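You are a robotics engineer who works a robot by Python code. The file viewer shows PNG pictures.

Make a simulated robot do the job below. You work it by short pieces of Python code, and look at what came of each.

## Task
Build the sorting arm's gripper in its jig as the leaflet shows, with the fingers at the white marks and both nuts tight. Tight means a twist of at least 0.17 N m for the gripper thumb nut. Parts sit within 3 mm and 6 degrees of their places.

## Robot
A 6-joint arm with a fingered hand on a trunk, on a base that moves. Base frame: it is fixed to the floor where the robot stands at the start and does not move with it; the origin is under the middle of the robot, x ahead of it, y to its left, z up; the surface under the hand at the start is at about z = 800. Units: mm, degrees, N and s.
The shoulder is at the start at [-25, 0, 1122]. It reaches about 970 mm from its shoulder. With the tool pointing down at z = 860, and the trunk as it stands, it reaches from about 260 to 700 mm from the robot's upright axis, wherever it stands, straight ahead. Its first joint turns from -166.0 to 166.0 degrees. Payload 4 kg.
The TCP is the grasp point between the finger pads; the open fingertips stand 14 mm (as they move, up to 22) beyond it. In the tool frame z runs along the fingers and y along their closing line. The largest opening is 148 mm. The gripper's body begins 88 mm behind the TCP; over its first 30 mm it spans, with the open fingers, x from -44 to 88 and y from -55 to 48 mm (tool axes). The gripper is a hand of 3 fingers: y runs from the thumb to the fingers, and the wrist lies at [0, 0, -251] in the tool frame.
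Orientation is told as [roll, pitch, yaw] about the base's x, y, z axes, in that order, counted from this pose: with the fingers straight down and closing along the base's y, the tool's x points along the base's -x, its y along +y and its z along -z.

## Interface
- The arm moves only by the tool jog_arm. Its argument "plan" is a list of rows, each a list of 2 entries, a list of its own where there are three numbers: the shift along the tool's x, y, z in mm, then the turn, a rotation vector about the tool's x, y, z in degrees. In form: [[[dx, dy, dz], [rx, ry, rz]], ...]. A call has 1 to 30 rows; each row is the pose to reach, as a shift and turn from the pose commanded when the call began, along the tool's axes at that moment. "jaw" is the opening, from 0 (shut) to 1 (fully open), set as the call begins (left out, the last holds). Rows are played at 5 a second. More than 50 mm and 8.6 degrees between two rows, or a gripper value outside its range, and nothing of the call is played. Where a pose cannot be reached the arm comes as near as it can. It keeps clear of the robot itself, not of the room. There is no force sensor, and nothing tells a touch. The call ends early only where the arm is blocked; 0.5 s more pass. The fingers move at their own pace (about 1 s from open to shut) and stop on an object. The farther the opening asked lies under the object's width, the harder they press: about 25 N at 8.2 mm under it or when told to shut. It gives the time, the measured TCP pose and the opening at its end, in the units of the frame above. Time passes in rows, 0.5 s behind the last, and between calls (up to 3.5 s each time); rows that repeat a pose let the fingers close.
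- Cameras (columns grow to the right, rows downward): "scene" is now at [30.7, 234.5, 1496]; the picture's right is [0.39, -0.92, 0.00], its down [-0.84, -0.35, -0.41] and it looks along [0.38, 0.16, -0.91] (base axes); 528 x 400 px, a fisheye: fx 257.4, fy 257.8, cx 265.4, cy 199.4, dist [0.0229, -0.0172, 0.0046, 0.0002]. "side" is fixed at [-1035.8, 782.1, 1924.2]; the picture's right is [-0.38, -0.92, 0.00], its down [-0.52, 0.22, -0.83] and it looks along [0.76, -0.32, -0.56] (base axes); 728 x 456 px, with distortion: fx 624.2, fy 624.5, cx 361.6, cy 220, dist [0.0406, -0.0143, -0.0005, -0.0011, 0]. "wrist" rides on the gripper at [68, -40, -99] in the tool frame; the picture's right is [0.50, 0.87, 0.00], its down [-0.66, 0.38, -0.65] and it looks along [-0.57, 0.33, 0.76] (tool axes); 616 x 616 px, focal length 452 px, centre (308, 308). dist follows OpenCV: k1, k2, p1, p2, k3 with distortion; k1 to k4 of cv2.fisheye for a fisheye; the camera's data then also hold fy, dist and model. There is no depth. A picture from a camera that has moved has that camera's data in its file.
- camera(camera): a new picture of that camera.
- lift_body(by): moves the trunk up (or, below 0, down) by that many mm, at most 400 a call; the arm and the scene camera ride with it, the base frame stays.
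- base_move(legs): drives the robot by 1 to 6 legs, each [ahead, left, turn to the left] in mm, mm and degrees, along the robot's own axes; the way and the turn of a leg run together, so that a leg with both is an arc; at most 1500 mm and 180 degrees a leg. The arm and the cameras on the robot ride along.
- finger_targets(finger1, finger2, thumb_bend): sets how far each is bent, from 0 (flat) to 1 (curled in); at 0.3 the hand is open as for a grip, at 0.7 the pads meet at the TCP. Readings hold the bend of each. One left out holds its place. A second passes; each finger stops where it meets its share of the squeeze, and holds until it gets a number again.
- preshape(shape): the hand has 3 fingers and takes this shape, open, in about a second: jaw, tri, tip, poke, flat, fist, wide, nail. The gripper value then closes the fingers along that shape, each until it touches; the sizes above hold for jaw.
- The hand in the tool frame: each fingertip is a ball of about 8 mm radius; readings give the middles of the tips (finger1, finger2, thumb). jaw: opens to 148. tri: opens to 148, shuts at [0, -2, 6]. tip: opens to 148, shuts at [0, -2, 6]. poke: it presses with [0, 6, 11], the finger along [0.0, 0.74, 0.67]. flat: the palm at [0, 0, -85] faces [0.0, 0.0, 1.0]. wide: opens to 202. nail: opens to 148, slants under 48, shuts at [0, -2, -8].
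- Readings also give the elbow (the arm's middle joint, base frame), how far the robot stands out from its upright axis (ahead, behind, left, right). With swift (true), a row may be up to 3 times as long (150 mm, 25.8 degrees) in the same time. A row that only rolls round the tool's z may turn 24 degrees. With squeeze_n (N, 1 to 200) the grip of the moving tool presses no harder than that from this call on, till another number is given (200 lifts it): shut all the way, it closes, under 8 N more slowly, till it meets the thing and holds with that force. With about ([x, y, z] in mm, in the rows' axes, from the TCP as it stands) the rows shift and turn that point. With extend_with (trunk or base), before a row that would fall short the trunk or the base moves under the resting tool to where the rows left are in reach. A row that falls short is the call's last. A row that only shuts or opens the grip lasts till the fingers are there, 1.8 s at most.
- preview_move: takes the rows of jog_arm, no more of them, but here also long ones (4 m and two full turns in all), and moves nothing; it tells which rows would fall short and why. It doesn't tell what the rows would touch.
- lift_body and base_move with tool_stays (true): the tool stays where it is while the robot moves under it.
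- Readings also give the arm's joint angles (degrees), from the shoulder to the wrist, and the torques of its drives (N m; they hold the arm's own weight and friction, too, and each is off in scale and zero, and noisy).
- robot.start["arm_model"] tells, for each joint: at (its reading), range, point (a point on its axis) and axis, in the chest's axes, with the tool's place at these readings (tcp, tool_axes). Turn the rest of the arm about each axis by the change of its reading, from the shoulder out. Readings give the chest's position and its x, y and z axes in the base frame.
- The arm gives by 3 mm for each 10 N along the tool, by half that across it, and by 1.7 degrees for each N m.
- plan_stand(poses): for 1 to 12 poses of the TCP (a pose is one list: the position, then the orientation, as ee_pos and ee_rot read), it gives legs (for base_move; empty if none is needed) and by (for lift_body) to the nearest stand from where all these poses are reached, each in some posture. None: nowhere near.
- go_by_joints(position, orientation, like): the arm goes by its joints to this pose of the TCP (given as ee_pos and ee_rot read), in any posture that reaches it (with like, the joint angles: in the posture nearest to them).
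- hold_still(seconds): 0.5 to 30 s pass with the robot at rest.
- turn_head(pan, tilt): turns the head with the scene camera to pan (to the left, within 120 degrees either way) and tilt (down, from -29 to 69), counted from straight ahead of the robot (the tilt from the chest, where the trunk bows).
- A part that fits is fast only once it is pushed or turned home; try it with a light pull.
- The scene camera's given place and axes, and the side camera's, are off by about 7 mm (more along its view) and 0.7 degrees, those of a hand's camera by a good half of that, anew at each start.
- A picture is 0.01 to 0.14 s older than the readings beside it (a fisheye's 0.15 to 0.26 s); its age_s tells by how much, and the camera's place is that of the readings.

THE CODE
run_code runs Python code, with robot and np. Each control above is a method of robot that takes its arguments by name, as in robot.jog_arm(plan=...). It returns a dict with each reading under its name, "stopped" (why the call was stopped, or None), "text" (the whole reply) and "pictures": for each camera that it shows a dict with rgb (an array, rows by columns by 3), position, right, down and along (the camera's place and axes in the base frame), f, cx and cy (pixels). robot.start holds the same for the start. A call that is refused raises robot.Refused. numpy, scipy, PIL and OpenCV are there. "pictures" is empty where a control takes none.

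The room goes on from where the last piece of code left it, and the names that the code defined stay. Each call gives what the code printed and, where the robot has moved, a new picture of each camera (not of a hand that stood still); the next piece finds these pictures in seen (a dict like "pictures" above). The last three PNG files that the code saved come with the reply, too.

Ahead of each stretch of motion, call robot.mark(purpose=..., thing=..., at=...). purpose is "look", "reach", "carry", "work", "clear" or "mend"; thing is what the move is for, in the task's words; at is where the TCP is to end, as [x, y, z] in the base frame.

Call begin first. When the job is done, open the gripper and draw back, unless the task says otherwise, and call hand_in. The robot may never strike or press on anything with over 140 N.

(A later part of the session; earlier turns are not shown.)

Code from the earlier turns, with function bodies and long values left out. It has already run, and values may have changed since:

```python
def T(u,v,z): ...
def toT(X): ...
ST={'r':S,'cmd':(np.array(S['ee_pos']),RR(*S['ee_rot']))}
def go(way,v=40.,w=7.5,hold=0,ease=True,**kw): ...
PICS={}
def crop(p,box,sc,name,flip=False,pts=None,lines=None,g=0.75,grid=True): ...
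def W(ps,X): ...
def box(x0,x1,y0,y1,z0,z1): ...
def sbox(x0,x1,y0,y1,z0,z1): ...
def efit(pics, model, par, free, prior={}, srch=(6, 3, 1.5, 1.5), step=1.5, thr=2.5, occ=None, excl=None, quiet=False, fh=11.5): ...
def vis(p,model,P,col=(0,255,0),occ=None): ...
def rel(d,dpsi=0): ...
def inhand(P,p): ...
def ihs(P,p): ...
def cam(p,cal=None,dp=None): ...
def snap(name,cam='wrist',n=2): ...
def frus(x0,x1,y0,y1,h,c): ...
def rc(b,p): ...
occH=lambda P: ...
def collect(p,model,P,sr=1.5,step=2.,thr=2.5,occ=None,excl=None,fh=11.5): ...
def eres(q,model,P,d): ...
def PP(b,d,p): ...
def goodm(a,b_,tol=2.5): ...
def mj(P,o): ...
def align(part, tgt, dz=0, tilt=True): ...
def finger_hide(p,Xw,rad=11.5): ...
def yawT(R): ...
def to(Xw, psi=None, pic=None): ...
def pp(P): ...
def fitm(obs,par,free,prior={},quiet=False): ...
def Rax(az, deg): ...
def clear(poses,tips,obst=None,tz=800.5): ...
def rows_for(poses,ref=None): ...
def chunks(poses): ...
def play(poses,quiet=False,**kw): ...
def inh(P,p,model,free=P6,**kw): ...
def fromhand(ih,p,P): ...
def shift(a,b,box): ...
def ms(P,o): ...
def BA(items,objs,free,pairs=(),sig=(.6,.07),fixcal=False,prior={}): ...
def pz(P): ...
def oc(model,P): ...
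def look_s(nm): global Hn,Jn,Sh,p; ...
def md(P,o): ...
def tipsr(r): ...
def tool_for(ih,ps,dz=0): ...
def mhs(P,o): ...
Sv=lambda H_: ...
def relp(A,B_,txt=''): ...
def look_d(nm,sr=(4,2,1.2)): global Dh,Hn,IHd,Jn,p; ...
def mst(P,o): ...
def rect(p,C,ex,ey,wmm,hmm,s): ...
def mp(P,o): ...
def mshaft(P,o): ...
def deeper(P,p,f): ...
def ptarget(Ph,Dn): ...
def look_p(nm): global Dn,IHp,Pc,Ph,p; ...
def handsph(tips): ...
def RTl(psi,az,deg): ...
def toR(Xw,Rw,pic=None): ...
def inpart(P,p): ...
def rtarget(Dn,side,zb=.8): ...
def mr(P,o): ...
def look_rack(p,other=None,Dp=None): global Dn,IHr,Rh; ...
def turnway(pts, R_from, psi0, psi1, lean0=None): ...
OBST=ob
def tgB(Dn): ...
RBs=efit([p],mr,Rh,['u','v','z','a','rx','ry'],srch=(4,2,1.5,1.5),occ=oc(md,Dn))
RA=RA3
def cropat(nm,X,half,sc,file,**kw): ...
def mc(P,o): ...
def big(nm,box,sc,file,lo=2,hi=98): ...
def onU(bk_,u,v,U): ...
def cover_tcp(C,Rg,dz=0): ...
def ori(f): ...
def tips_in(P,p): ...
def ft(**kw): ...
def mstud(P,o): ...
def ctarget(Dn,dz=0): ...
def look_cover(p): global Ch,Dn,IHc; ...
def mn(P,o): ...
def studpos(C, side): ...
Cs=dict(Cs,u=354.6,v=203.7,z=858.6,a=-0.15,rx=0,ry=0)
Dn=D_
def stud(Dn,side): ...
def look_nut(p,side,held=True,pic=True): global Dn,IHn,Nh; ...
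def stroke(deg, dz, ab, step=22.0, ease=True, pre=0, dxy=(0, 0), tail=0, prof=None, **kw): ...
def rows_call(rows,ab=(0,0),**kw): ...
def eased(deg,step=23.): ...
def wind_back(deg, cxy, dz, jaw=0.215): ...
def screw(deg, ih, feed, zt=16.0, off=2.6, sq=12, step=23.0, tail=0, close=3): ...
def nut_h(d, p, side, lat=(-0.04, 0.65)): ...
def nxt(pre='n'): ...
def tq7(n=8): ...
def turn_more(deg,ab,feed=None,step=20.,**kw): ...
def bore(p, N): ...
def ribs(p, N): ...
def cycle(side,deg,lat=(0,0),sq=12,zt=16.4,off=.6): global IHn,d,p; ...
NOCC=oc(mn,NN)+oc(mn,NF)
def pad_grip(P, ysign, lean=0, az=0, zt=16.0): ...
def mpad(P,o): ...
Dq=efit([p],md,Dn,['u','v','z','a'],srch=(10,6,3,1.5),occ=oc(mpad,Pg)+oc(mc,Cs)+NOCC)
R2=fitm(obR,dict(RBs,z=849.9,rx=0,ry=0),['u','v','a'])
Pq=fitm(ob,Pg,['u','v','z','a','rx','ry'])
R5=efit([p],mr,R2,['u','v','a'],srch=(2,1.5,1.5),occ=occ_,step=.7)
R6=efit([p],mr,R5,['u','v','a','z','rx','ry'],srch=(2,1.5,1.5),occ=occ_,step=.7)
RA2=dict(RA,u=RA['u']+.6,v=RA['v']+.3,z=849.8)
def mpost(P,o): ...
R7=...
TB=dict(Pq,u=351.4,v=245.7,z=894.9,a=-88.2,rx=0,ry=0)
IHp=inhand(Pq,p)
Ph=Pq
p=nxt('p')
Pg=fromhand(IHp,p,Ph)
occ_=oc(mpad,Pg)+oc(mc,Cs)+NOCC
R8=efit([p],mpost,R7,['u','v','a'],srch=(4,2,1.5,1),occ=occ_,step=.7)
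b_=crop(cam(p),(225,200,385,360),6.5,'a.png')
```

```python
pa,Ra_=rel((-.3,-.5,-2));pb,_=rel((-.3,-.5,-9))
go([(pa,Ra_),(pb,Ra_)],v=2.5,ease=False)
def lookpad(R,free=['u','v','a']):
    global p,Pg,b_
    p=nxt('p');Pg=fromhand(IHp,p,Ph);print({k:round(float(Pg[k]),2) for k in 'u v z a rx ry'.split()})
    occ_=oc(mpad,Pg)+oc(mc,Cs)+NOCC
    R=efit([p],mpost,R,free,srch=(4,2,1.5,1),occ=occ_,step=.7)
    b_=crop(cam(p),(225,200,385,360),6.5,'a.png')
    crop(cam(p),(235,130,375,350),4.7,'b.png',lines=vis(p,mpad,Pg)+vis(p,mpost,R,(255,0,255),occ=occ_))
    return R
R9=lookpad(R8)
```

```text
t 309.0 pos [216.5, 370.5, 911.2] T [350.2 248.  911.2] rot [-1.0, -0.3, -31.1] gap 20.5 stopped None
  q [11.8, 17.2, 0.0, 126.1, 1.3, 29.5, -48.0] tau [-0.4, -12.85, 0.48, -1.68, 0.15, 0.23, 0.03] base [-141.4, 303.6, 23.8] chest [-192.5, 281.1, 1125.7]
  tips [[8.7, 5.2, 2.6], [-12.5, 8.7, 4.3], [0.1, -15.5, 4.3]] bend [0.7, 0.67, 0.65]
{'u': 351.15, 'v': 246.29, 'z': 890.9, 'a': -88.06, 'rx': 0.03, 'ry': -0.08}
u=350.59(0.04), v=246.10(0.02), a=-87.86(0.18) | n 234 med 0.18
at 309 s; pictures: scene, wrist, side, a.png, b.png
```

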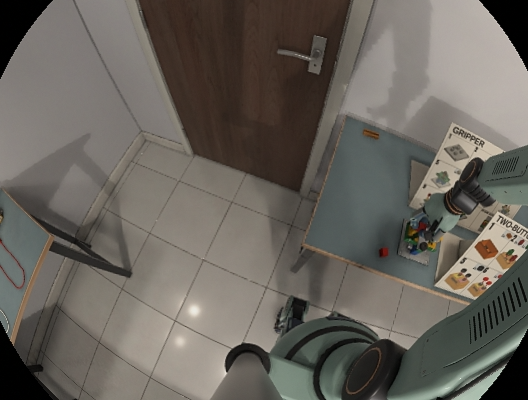

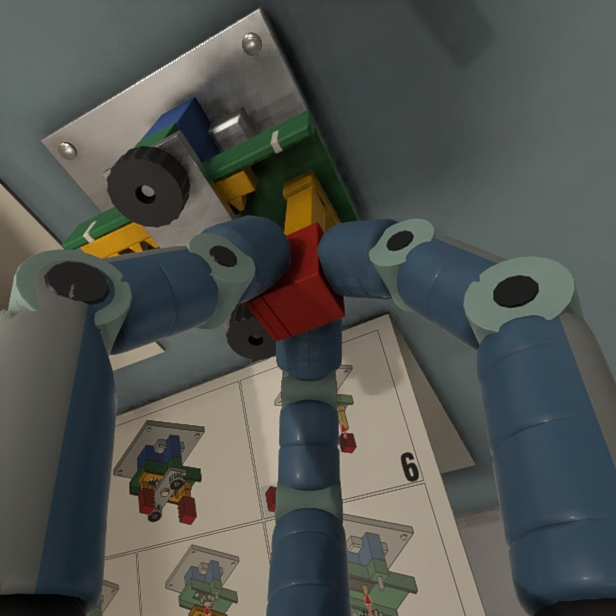

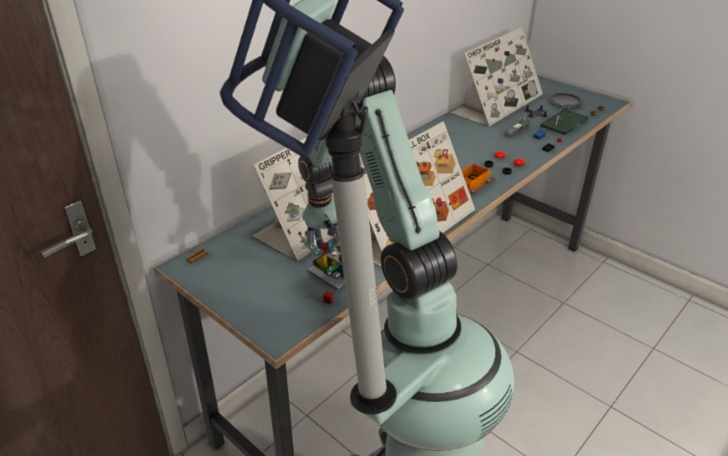

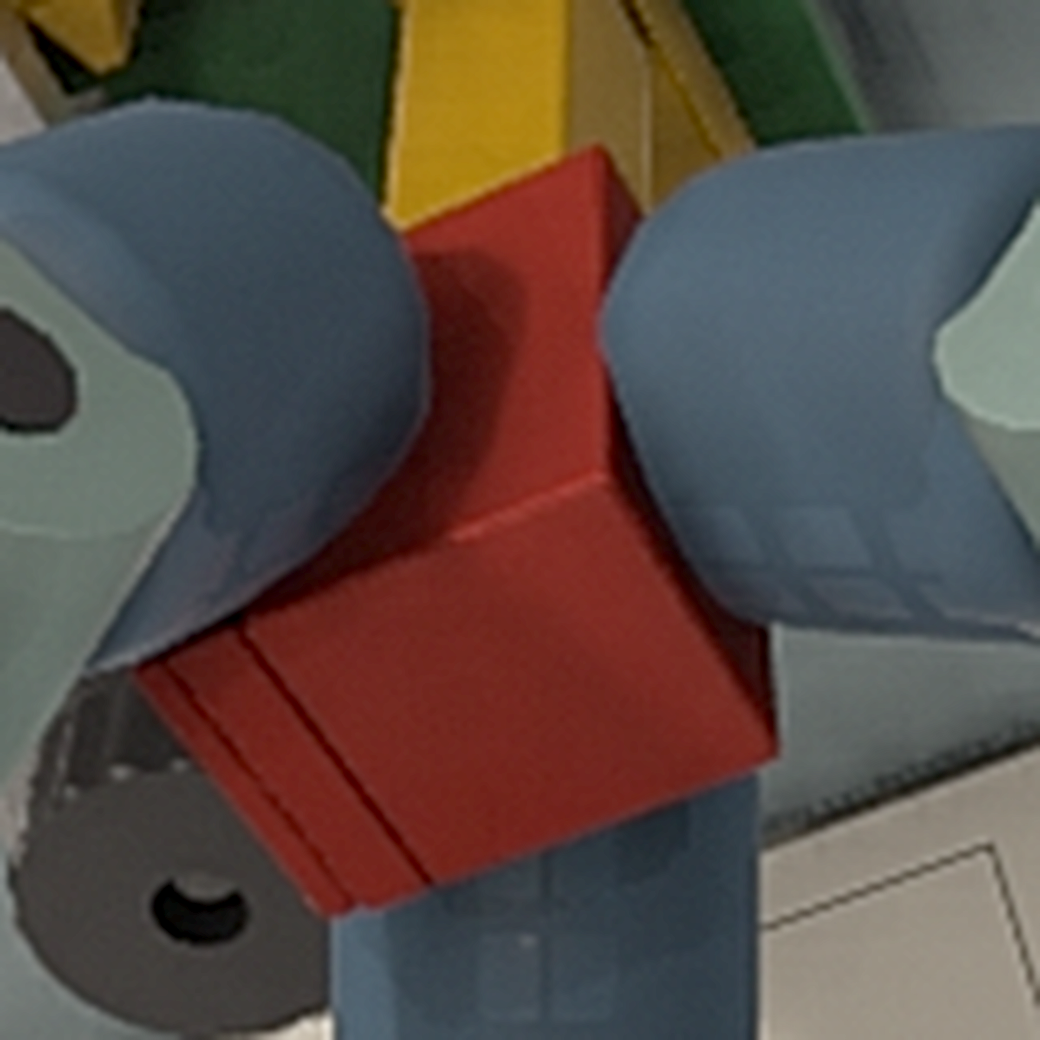

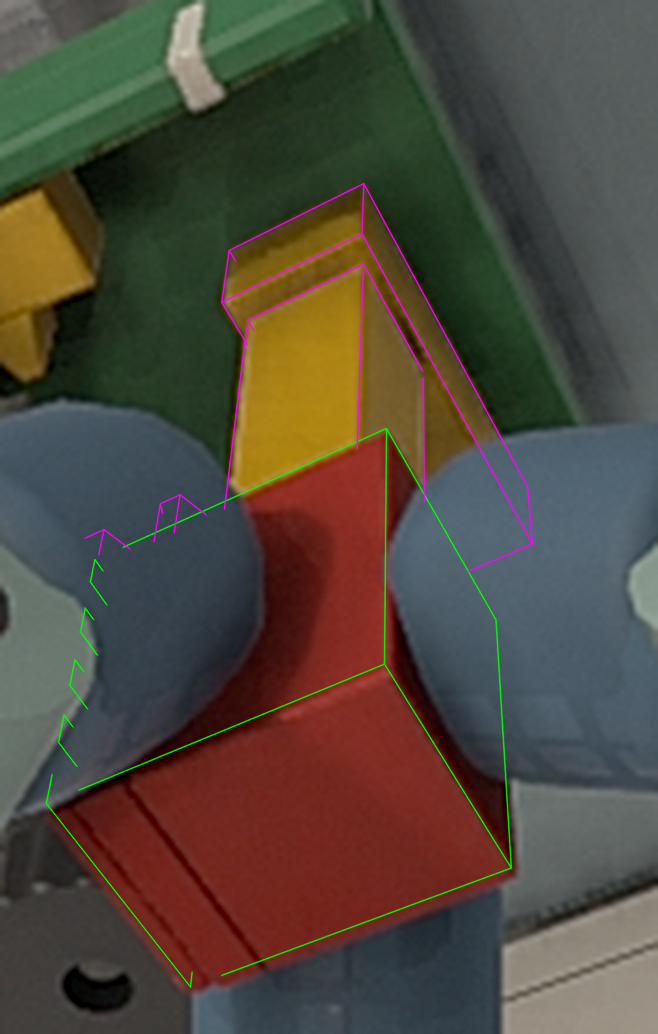

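```python
robot.mark(purpose='work',thing='gripper pad',at=[float(x) for x in T(350.2,247.5,893)])
go([rel((-.3,0,-10))],v=2.5,ease=False,jaw=0,squeeze_n=22)
R9=lookpad(R9)
```

```text
t 310.5 pos [216.8, 371.9, 900.2] T [351.1 249.1 900.2] rot [-1.0, -0.3, -31.1] gap 19.6 stopped None
  q [11.9, 18.8, 0.0, 126.4, 1.5, 27.7, -48.2] tau [-0.38, -13.9, 0.25, -1.79, 0.15, 0.28, 0.0] base [-141.4, 303.6, 23.8] chest [-192.4, 281.1, 1125.6]
  tips [[8.6, 5.3, 4.2], [-12.5, 8.7, 4.3], [-0.1, -14.0, 4.2]] bend [0.7, 0.67, 0.65]
{'u': 350.8, 'v': 246.49, 'z': 879.05, 'a': -88.07, 'rx': -0.03, 'ry': -0.03}
u=350.51(0.04), v=246.94(0.03), a=-86.56(0.28) | n 160 med 0.20
at 310 s; pictures: scene, wrist, side, a.png, b.png
```

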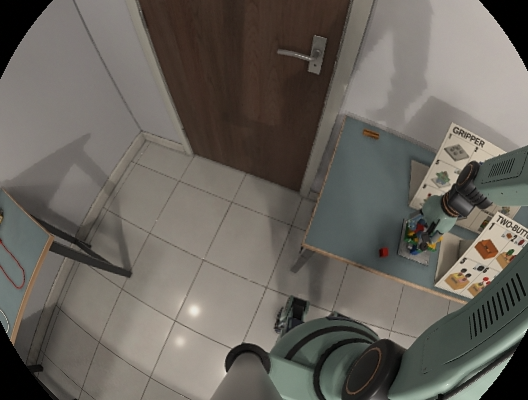

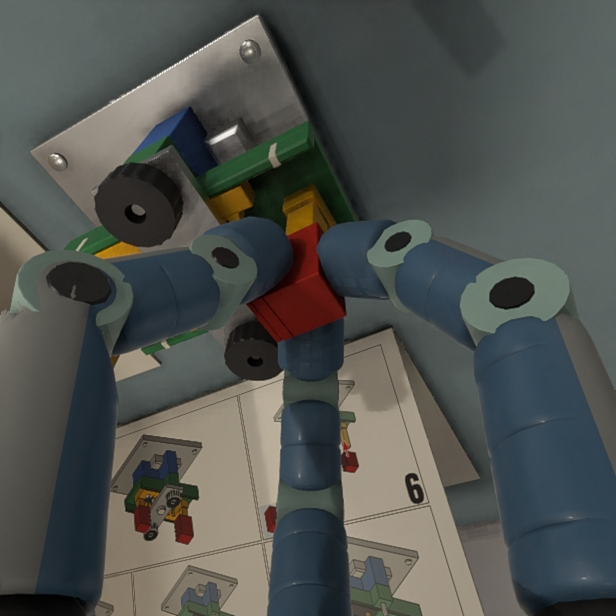

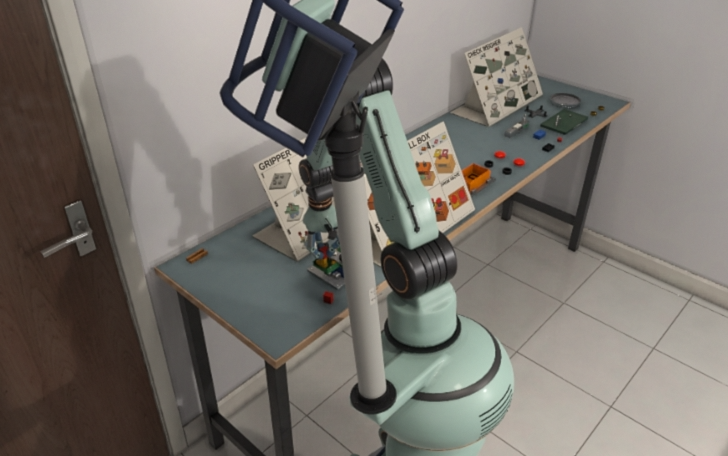

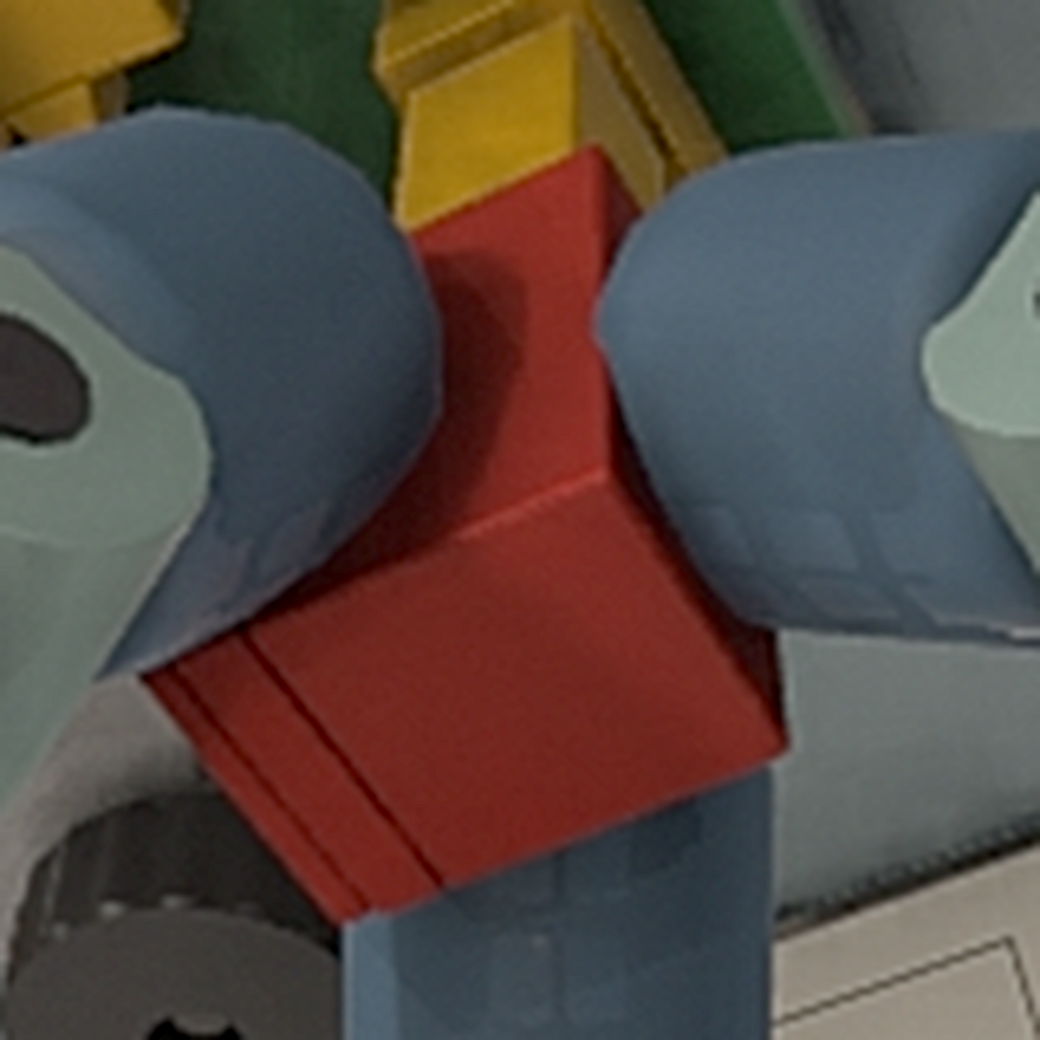

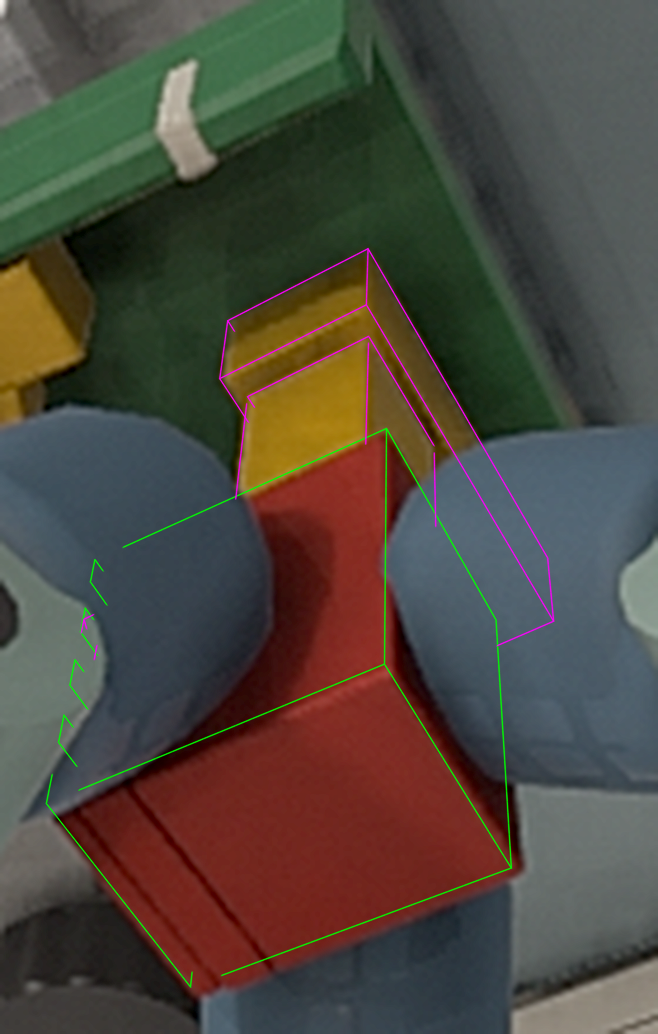

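```python
occ_=oc(mpad,Pg)+oc(mc,Cs)+NOCC
Dq=efit([p],md,Dq,['u','v','z','a'],srch=(6,3,1.5,1.5),occ=occ_+oc(mpost,R9))
R9=efit([p],mpost,dict(R9,z=Dq['z']+7.95),['u','v','a'],srch=(2,1.5,1),occ=occ_,step=.7)
relp(Dq,R9,'B in deck')
ob=PP(b_,{'(x2,-w,h)':(141,678),'(-b,-w,h)':(603,468),'(-b,w,h)':(792,748),'(x2,w,h)':(346,928),'(b,-w,h)':(241,627),'(b,w,h)':(446,890),'(-b,-w,0)':(596,144)},p)
Pq=fitm(ob,Pg,['u','v','z','a','rx','ry']);print(ihs(Pq,p));relp(R9,Pq,'pad in rack')
print(toT(ST['cmd'][0]),toT(p['ee'][0]))
print({k:round(float(v),2) for k,v in Dq.items()})
```

```text
u=354.18(0.06), v=204.55(0.06), z=841.22(0.22), a=-89.15(0.04) | n 214 med 0.23
u=350.81(0.04), v=246.78(0.03), a=-86.54(0.27) | n 161 med 0.21
B in deck [-42.27, -2.74, 7.95] [0.05, 0.08, 2.61]
u=350.74(0.17), v=246.72(0.12), z=880.28(0.22), a=-86.58(0.19), rx=0.17(0.23), ry=-1.15(0.22) rms 0.27 worst [(4, 0.5), (0, 0.5), (2, 0.4)]
(array([-1.4, -0.4, 19.1]), array([-31. ,  -0.8,   0.6]))
pad in rack [0.01, -0.05, 31.1] [0.12, -1.22, -0.04]
[351.4 247.7 899.4] [350.5 248.3 899.3]
{'L': 55.0, 'w': 28.0, 'rt': 4.0, 'hr': 16.2, 'hf': 6.4, 'lw': 9.0, 'LL': 45.0, 'hl': 17.0, 's': 36.0, 'rh': 3.2, 'm': 42.2, 'mw': 1.15, 'p0': -10.6, 'p1': 30.7, 'pw': 10.6, 'u': 354.18, 'v': 204.55, 'z': 841.22, 'a': -89.15, 'rx': 0.0, 'ry': 0.0}
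at 310 s; pictures: none, as the robot has not moved
```

```python
Ph=Pq;IHp=inhand(Pq,p)
pa,Ra_=rel((2.4,-.3,-4),-2.3);pb,_=rel((2.4,-.3,-12),-2.3)
go([(pa,Ra_,2.),(pb,Ra_)],v=2.5,ease=False)
R9=lookpad(dict(R9,u=353.2,v=246.5,a=-89))
```

```text
t 312.2 pos [219.6, 371.2, 888.6] T [353.3 247.3 888.6] rot [-0.9, -0.3, -33.4] gap 20.0 stopped None
  q [11.8, 20.4, 0.0, 126.0, 1.5, 26.5, -45.9] tau [0.2, -13.23, 0.45, -1.27, 0.02, 0.08, -0.01] base [-141.4, 303.6, 23.8] chest [-192.7, 281.1, 1125.7]
  tips [[8.4, 4.9, 3.5], [-12.5, 8.7, 4.3], [-0.1, -14.0, 4.2]] bend [0.7, 0.67, 0.65]
{'u': 353.17, 'v': 246.49, 'z': 870.09, 'a': -88.82, 'rx': 0.21, 'ry': -1.18}
u=352.56(0.04), v=246.96(0.04), a=-88.99(0.35) | n 102 med 0.19
at 312 s; pictures: scene, wrist, side, a.png, b.png
```

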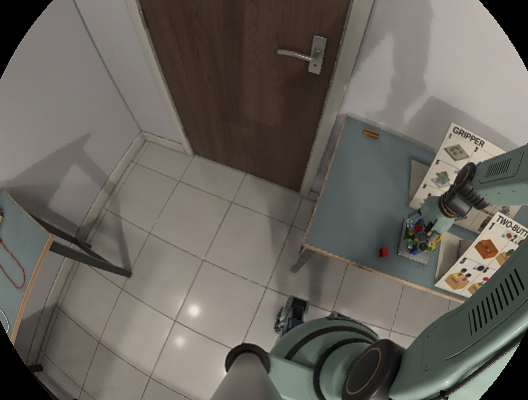

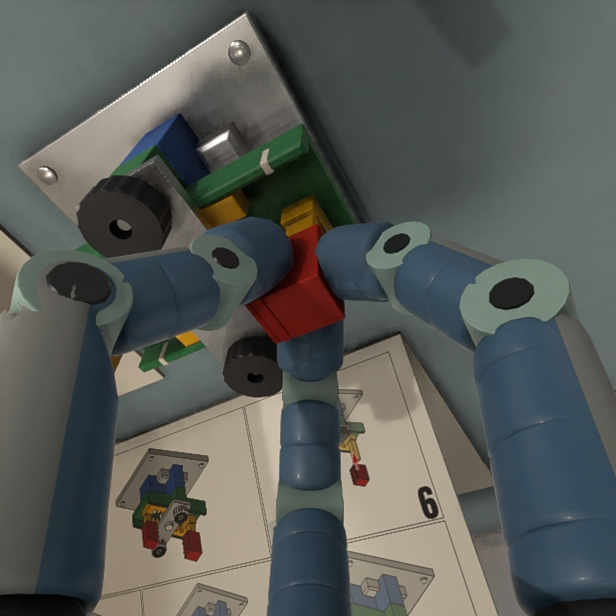

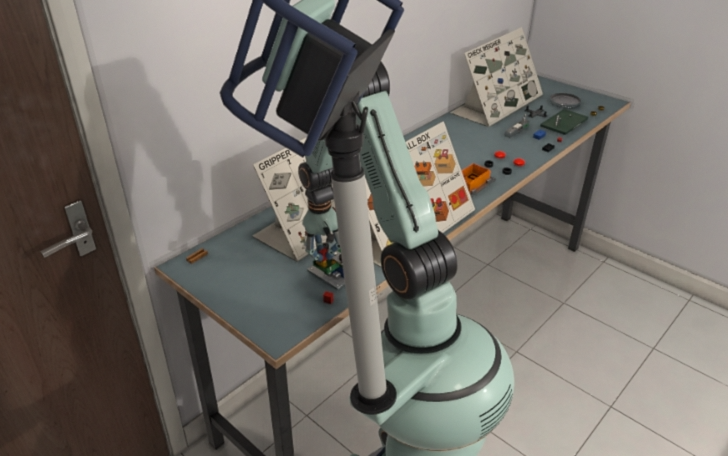

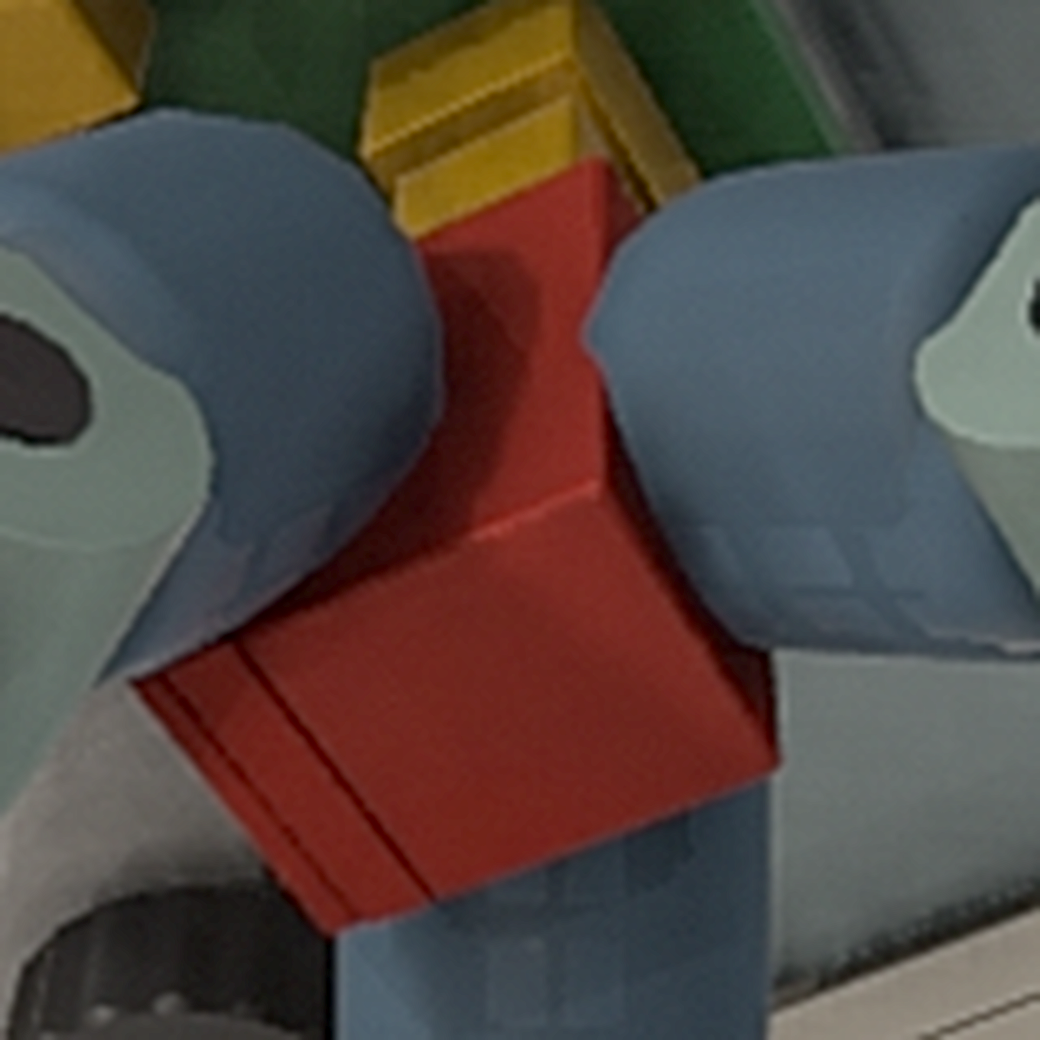

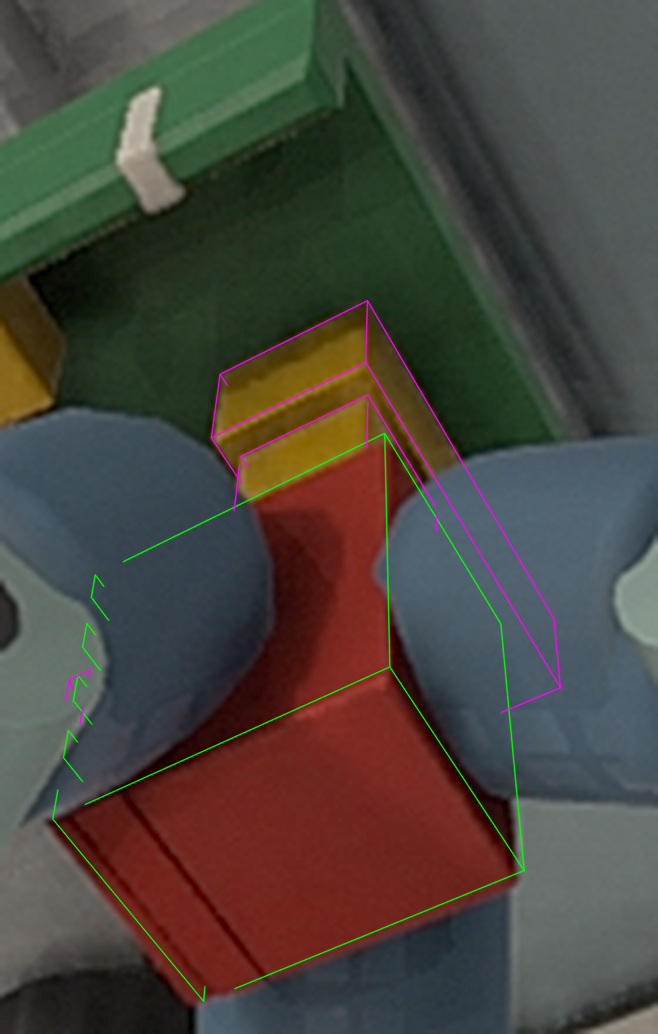

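```python
ob=PP(b_,{'(x2,-w,h)':(130,685),'(-b,-w,h)':(600,482),'(-b,w,h)':(783,768),'(x2,w,h)':(330,940),'(b,-w,h)':(231,638),'(b,w,h)':(437,904),'(-b,-w,0)':(604,156)},p)
Pq=fitm(ob,Pg,['u','v','z','a','rx','ry']);print(ihs(Pq,p))
occ_=oc(mpad,Pq)+oc(mc,Cs)+NOCC
Dq=efit([p],md,Dq,['u','v','z','a'],srch=(6,3,1.5,1.5),occ=occ_+oc(mpost,R9))
R9=efit([p],mpost,dict(R9,z=Dq['z']+7.95),['u','v','a'],srch=(2,1.5,1),occ=occ_,step=.7)
relp(Dq,R9,'B in deck');relp(R9,Pq,'pad in rack')
print(toT(ST['cmd'][0]),toT(p['ee'][0]))
```

```text
u=353.14(0.17), v=246.69(0.13), z=871.26(0.22), a=-89.58(0.21), rx=0.83(0.23), ry=-0.34(0.22) rms 0.27 worst [(3, 0.6), (0, 0.5), (4, 0.5)]
(array([-1.2, -0.3, 17.9]), array([-31.8,  -0.4,   1.5]))
u=354.14(0.05), v=204.61(0.04), z=840.86(0.14), a=-89.31(0.04) | n 220 med 0.21
u=352.71(0.04), v=246.88(0.04), a=-88.97(0.36) | n 104 med 0.20
B in deck [-42.28, -0.92, 7.95] [0.05, 0.08, 0.35]
pad in rack [0.17, 0.44, 22.45] [0.79, -0.42, -0.61]
[353.8 247.4 887.4] [353.  248.1 889.1]
at 312 s; pictures: none, as the robot has not moved
```

```python
Dt=efit([p],md,Dq,['u','v','z','a','rx','ry'],srch=(3,1.5,1.5),occ=occ_+oc(mpost,R9)+oc(mr,RA2))
for nm in ['p6','p7','p8','p9']:
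    if nm in PICS:
        print(nm,end=' ');efit([PICS[nm]],md,Dq,['u','v','z','a','rx','ry'],srch=(6,3,1.5,1.5),occ=oc(mpad,fromhand(IHp,PICS[nm],Pq))+oc(mc,Cs)+NOCC+oc(mpost,R9)+oc(mr,RA2))
print(list(PICS.keys())[-8:])
crop(cam(p),(0,0,400,420),2.6,'a.png',lines=vis(p,md,Dt,occ=occ_+oc(mpost,R9)))
```

```text
u=354.09(0.05), v=204.42(0.09), z=840.67(0.16), a=-89.42(0.07), rx=-0.56(0.17), ry=-0.59(0.23) | n 215 med 0.19
p6 u=355.38(0.11), v=203.80(0.08), z=842.04(0.52), a=-89.10(0.12), rx=1.66(0.43), ry=0.68(0.57) | n 311 med 0.17
p7 u=355.34(0.05), v=204.18(0.04), z=841.85(0.14), a=-89.11(0.04), rx=-0.62(0.13), ry=0.28(0.13) | n 271 med 0.27
p8 u=355.10(0.05), v=203.95(0.02), z=841.72(0.11), a=-89.21(0.04), rx=-0.33(0.13), ry=-0.16(0.12) | n 220 med 0.19
p9 u=354.71(0.05), v=203.47(0.02), z=842.05(0.11), a=-89.31(0.04), rx=-0.34(0.13), ry=-0.24(0.12) | n 239 med 0.22
['m21', 'm22', 'm23', 'p24', 'p25', 'p26', 'p27', 'p28']
at 312 s; pictures: a.png
```

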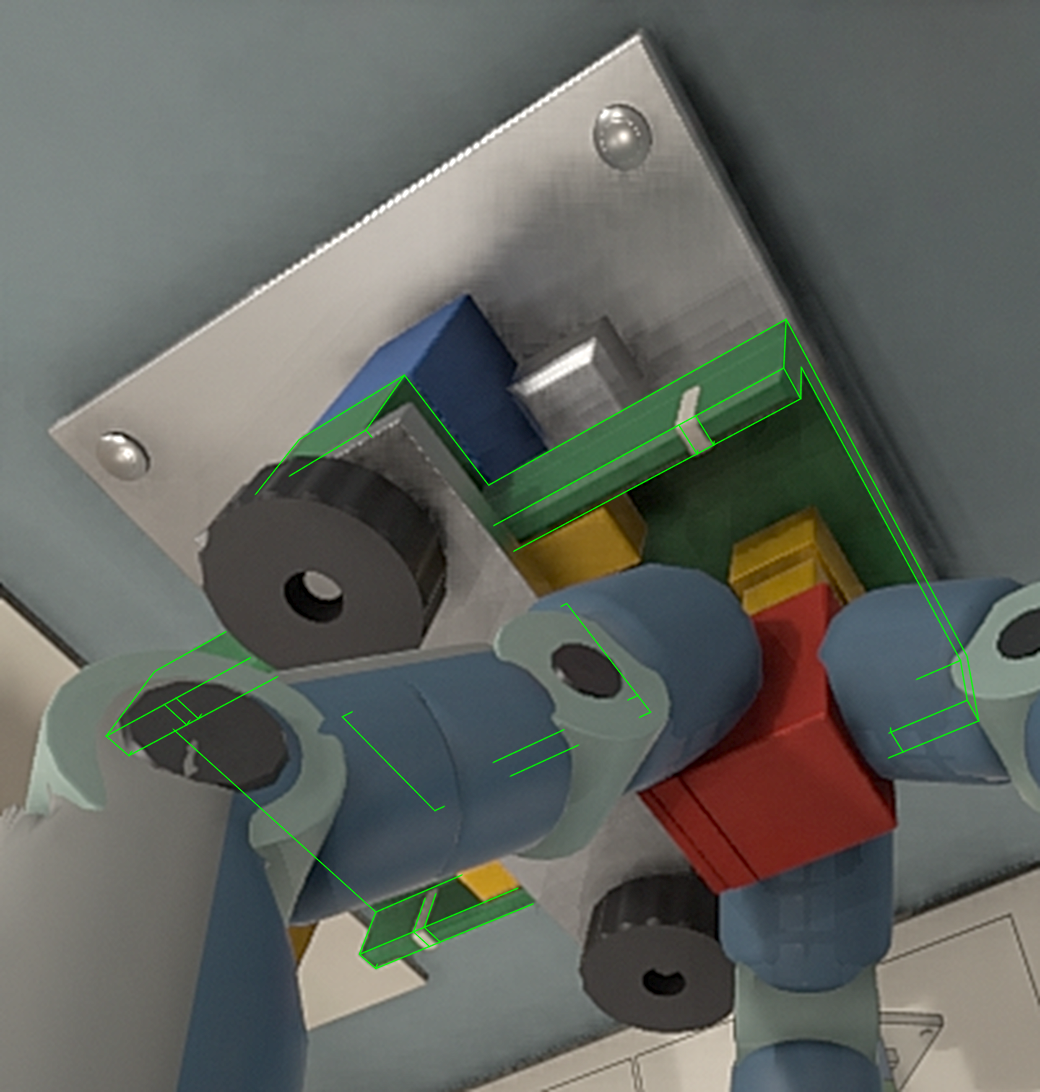

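```python
go([rel((.4,-.4,-4.5))],v=1.5,ease=False)
R9=lookpad(R9)
Dt=efit([p],md,Dq,['u','v','z','a','rx','ry'],srch=(6,3,1.5,1.5),occ=occ_+oc(mpost,R9)+oc(mr,RA2))
print(toT(ST['cmd'][0]),toT(p['ee'][0]))
```

```text
t 313.5 pos [218.4, 372.2, 888.8] T [352.7 248.7 888.8] rot [-1.0, -0.6, -33.4] gap 20.9 stopped None
  q [11.7, 20.6, 0.0, 126.0, 1.3, 26.1, -45.7] tau [1.42, -9.39, 0.31, -1.06, -0.08, -0.02, -0.06] base [-141.4, 303.6, 23.8] chest [-192.6, 281.7, 1124.6]
  tips [[8.2, 4.9, 3.3], [-12.5, 8.7, 4.3], [-0.1, -14.0, 4.2]] bend [0.7, 0.67, 0.65]
{'u': 353.8, 'v': 246.69, 'z': 869.21, 'a': -88.81, 'rx': 0.33, 'ry': -1.37}
u=353.40(0.04), v=246.83(0.04), a=-89.66(0.47) | n 98 med 0.24
u=354.83(0.06), v=204.39(0.13), z=841.43(0.18), a=-89.22(0.11), rx=-0.64(0.18), ry=-1.54(0.32) | n 213 med 0.23
[354.2 247.  882.9] [353.6 248.4 888.3]
at 313 s; pictures: scene, wrist, side, a.png, b.png
```

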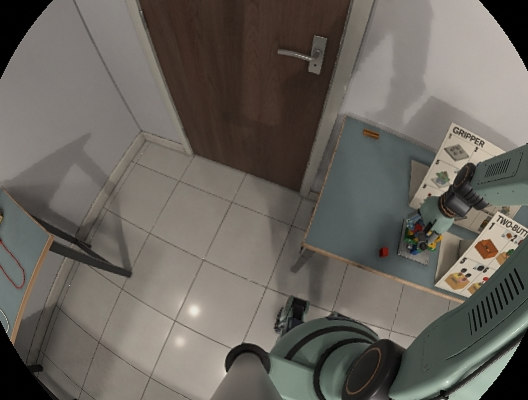

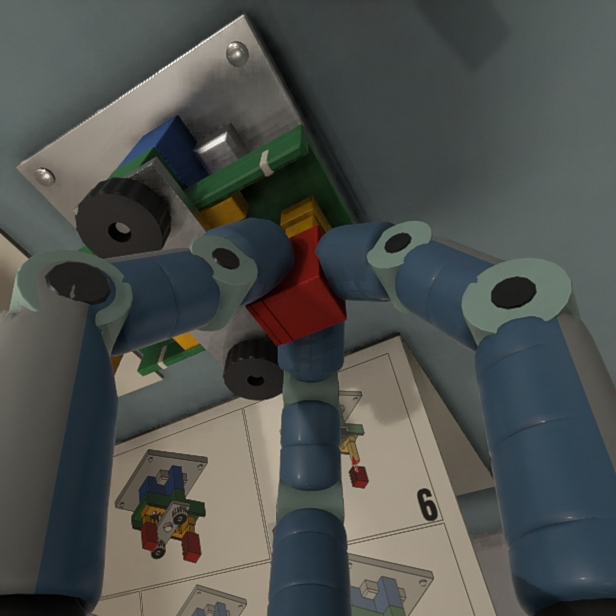

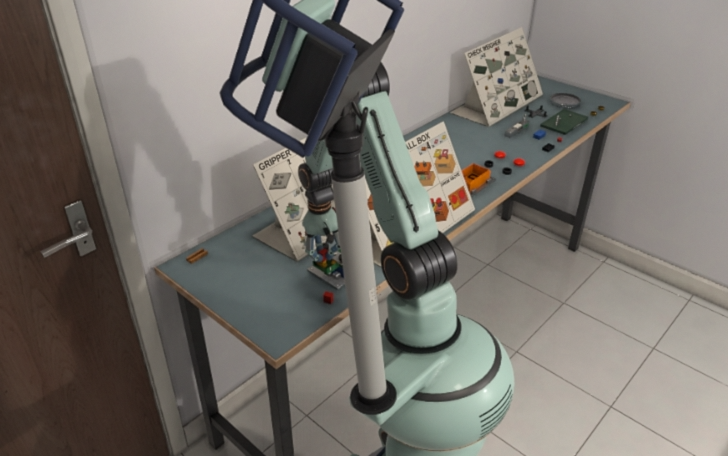

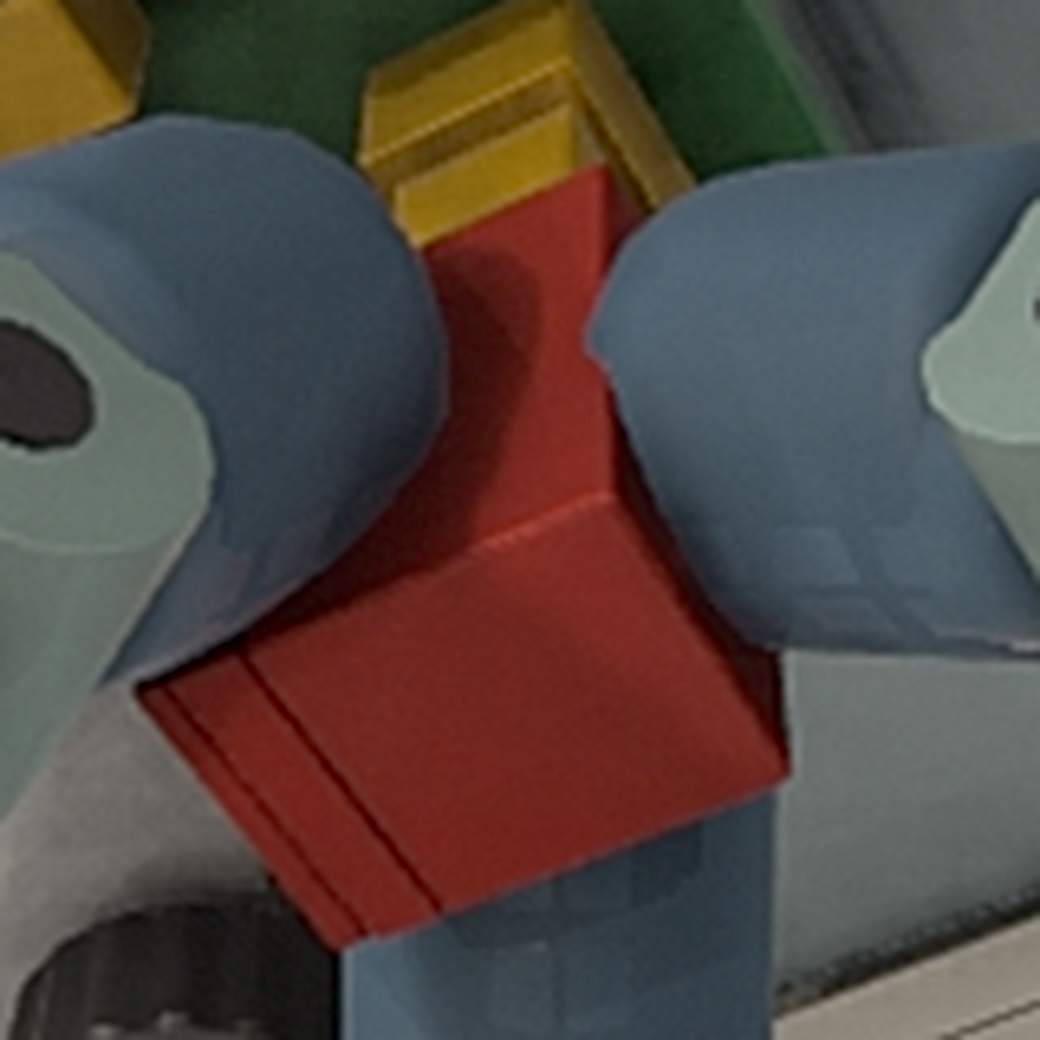

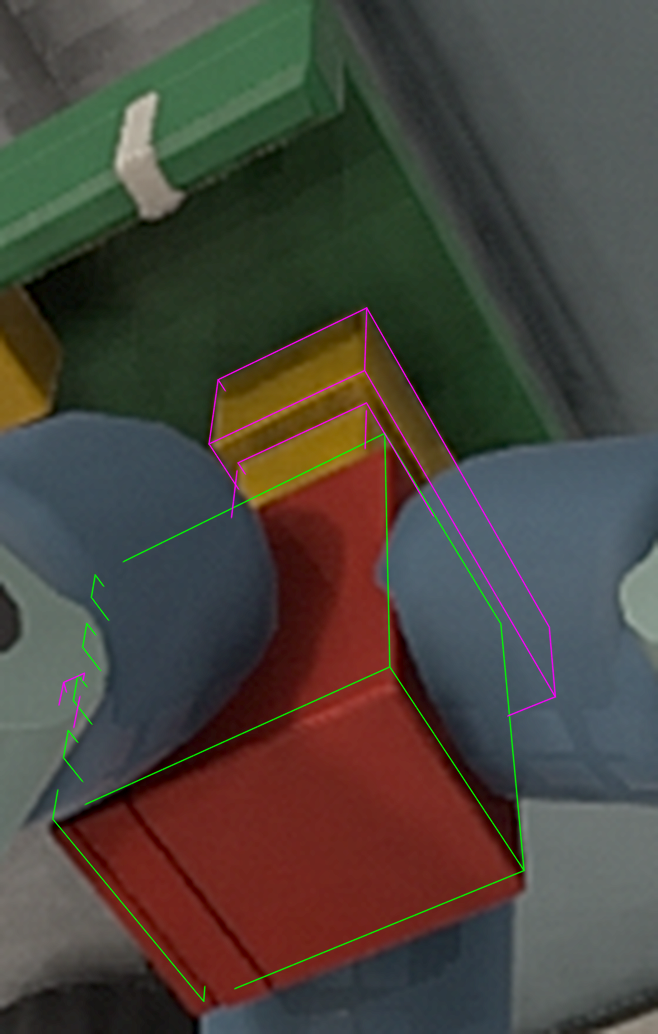

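```python
go([rel((0,-.3,10))],v=2.5,ease=False)
R9=lookpad(R9)
Dt=efit([p],md,Dq,['u','v','z','a','rx','ry'],srch=(6,3,1.5,1.5),occ=occ_+oc(mpost,R9)+oc(mr,RA2))
print(toT(ST['cmd'][0]),toT(p['ee'][0]))
```

```text
t 315.0 pos [220.9, 370.5, 892.7] T [354.2 246.2 892.7] rot [-1.1, -0.2, -33.3] gap 20.1 stopped None
  q [12.0, 20.0, 0.0, 125.8, 1.6, 27.2, -46.3] tau [-0.45, -15.57, 0.39, -2.68, 0.15, 0.3, -0.03] base [-141.4, 303.6, 23.8] chest [-191.5, 280.4, 1124.8]
  tips [[8.2, 4.9, 3.3], [-12.5, 8.7, 4.3], [-0.1, -14.0, 4.2]] bend [0.7, 0.67, 0.65]
{'u': 354.14, 'v': 244.29, 'z': 874.01, 'a': -88.75, 'rx': 0.07, 'ry': -1.15}
u=353.09(0.06), v=246.87(0.04), a=-88.56(0.52) | n 79 med 0.16
u=354.33(0.09), v=204.45(0.13), z=843.18(0.38), a=-89.22(0.09), rx=0.25(0.21), ry=0.93(0.32) | n 190 med 0.23
[354.2 246.7 892.9] [354.  245.9 893.1]
at 315 s; pictures: scene, wrist, side, a.png, b.png
```

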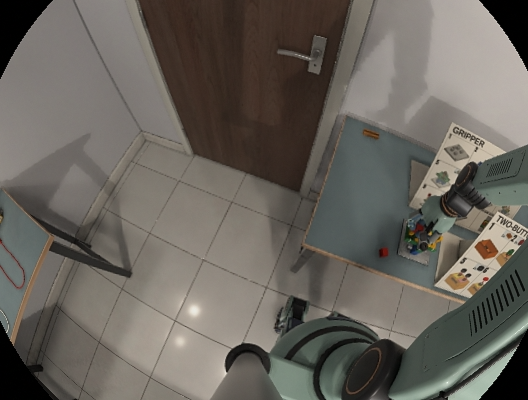

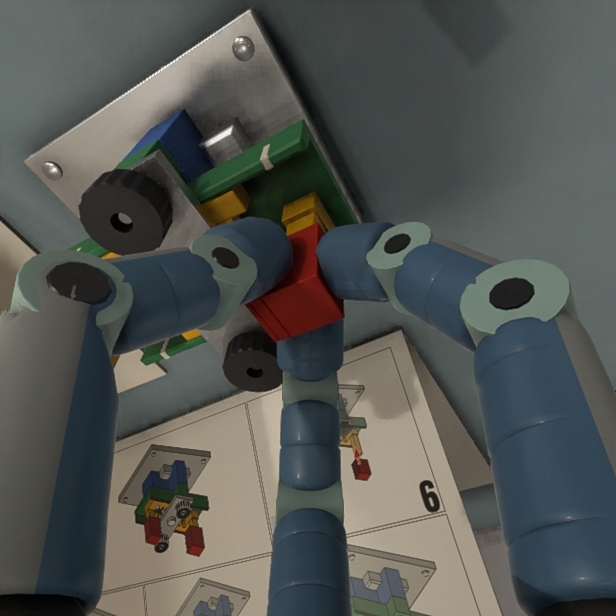

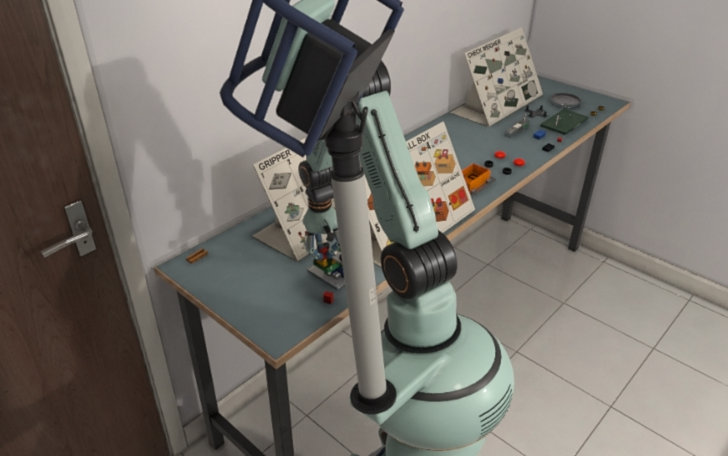

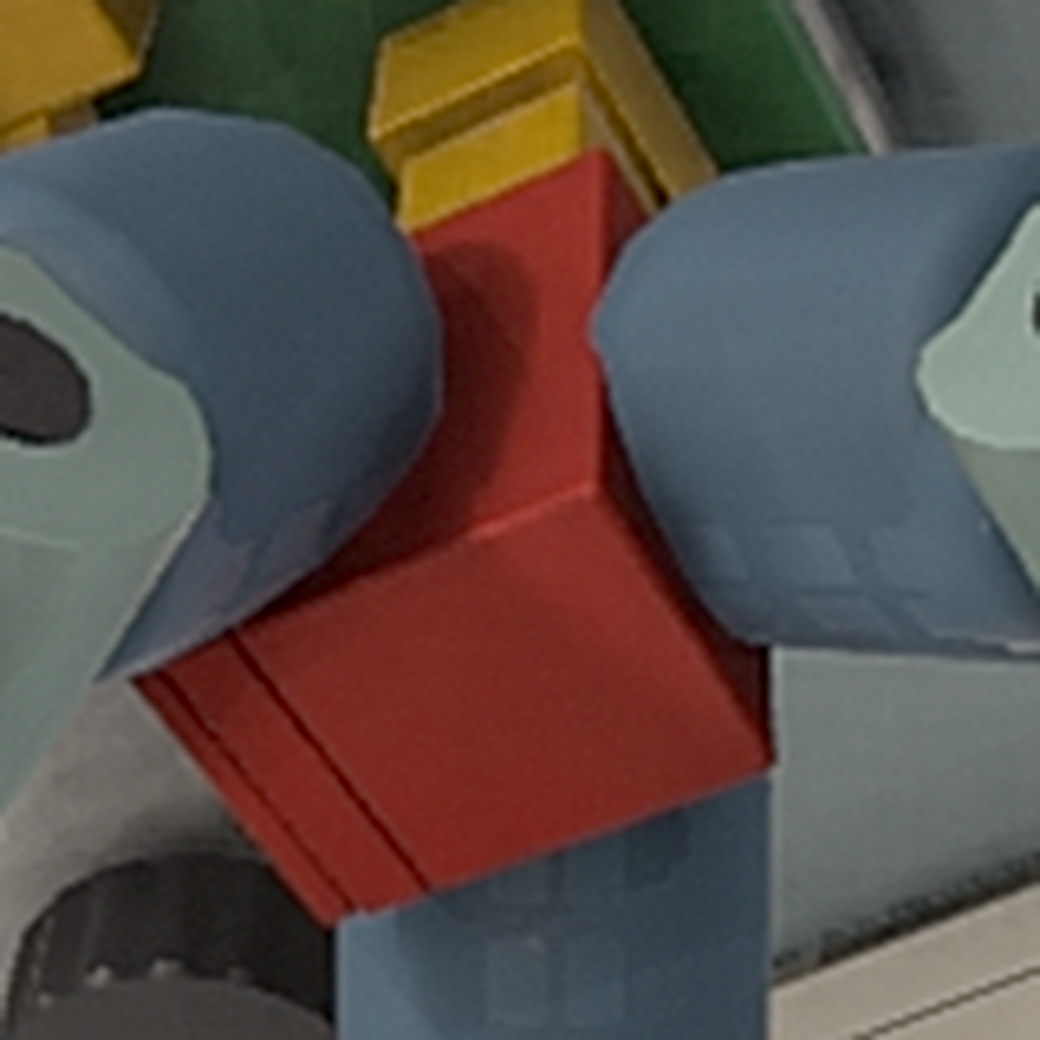

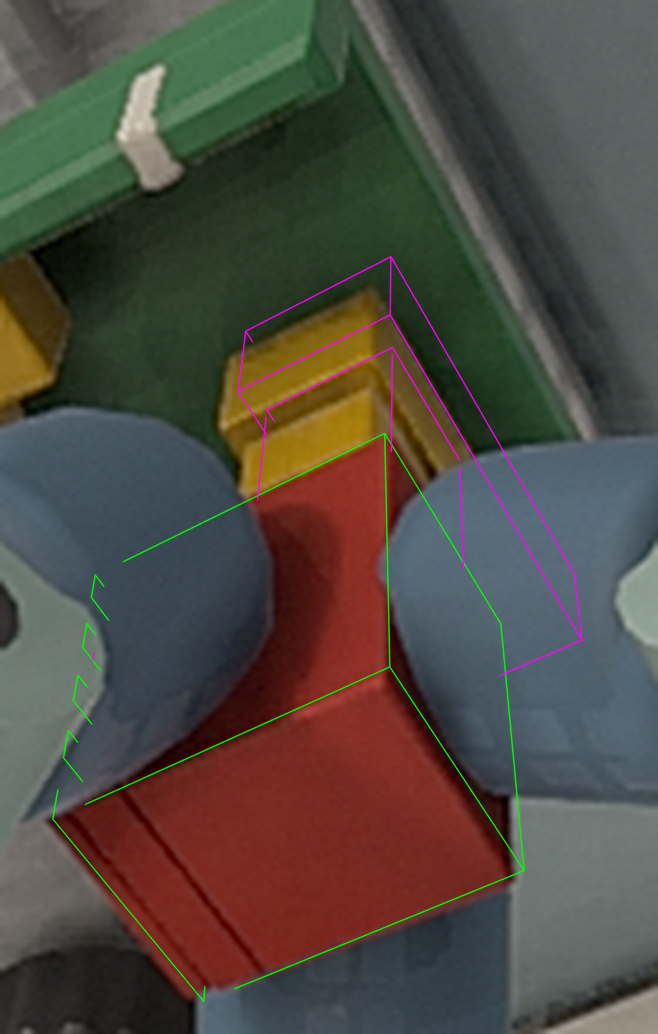

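```python
OBST['postB']=(353.5,245,13,898)
tp=[[8.6,5.3,4.2],[-12.5,8.7,4.3],[-0.1,-14.0,4.2]]
for ln in (0,3,5,7):
    R_=RTl(-60,90,ln);print(ln,end=' ');o2={k:v for k,v in OBST.items() if k!='postA'}
    clear([(T(354,166.5,z),R_) for z in (886,900,915,930)],tipsr(15),obst=o2);clear([(T(354,166.5,z),R_) for z in (886,900,915,930)],tipsr(26),obst=o2)
```

```text
0 {'studF': (29.9, 0), 'studN': (27.4, 0), 'postB': (20.2, 0), 'nutN': (17.3, 0), 'nutF': (17.8, 0), 'leafC': (14.1, 0)}
{'studF': (26.9, 0), 'studN': (24.3, 0), 'postB': (14.9, 0), 'nutN': (14.0, 0), 'nutF': (14.6, 0), 'leafC': (14.1, 0)}
3 {'studF': (29.5, 0), 'studN': (27.0, 0), 'postB': (17.5, 0), 'nutN': (16.9, 0), 'nutF': (17.5, 0), 'leafC': (19.4, 0)}
{'studF': (26.3, 0), 'studN': (23.6, 0), 'postB': (12.5, 0), 'nutN': (13.4, 0), 'nutF': (14.0, 0), 'leafC': (19.4, 0)}
5 {'studF': (29.2, 0), 'studN': (26.7, 0), 'postB': (15.7, 0), 'nutN': (16.7, 0), 'nutF': (17.2, 0), 'leafC': (23.0, 0)}
{'studF': (25.9, 0), 'studN': (23.2, 0), 'postB': (10.5, 0), 'nutN': (13.1, 0), 'nutF': (13.6, 0), 'leafC': (23.0, 0)}
7 {'studF': (29.0, 0), 'studN': (26.5, 0), 'postB': (13.9, 0), 'nutN': (16.5, 0), 'nutF': (17.1, 0), 'leafC': (26.6, 0)}
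{'studF': (25.6, 0), 'studN': (22.8, 0), 'postB': (8.5, 0), 'nutN': (12.7, 0), 'nutF': (13.3, 0), 'leafC': (26.6, 0)}
at 315 s; pictures: none, as the robot has not moved
```

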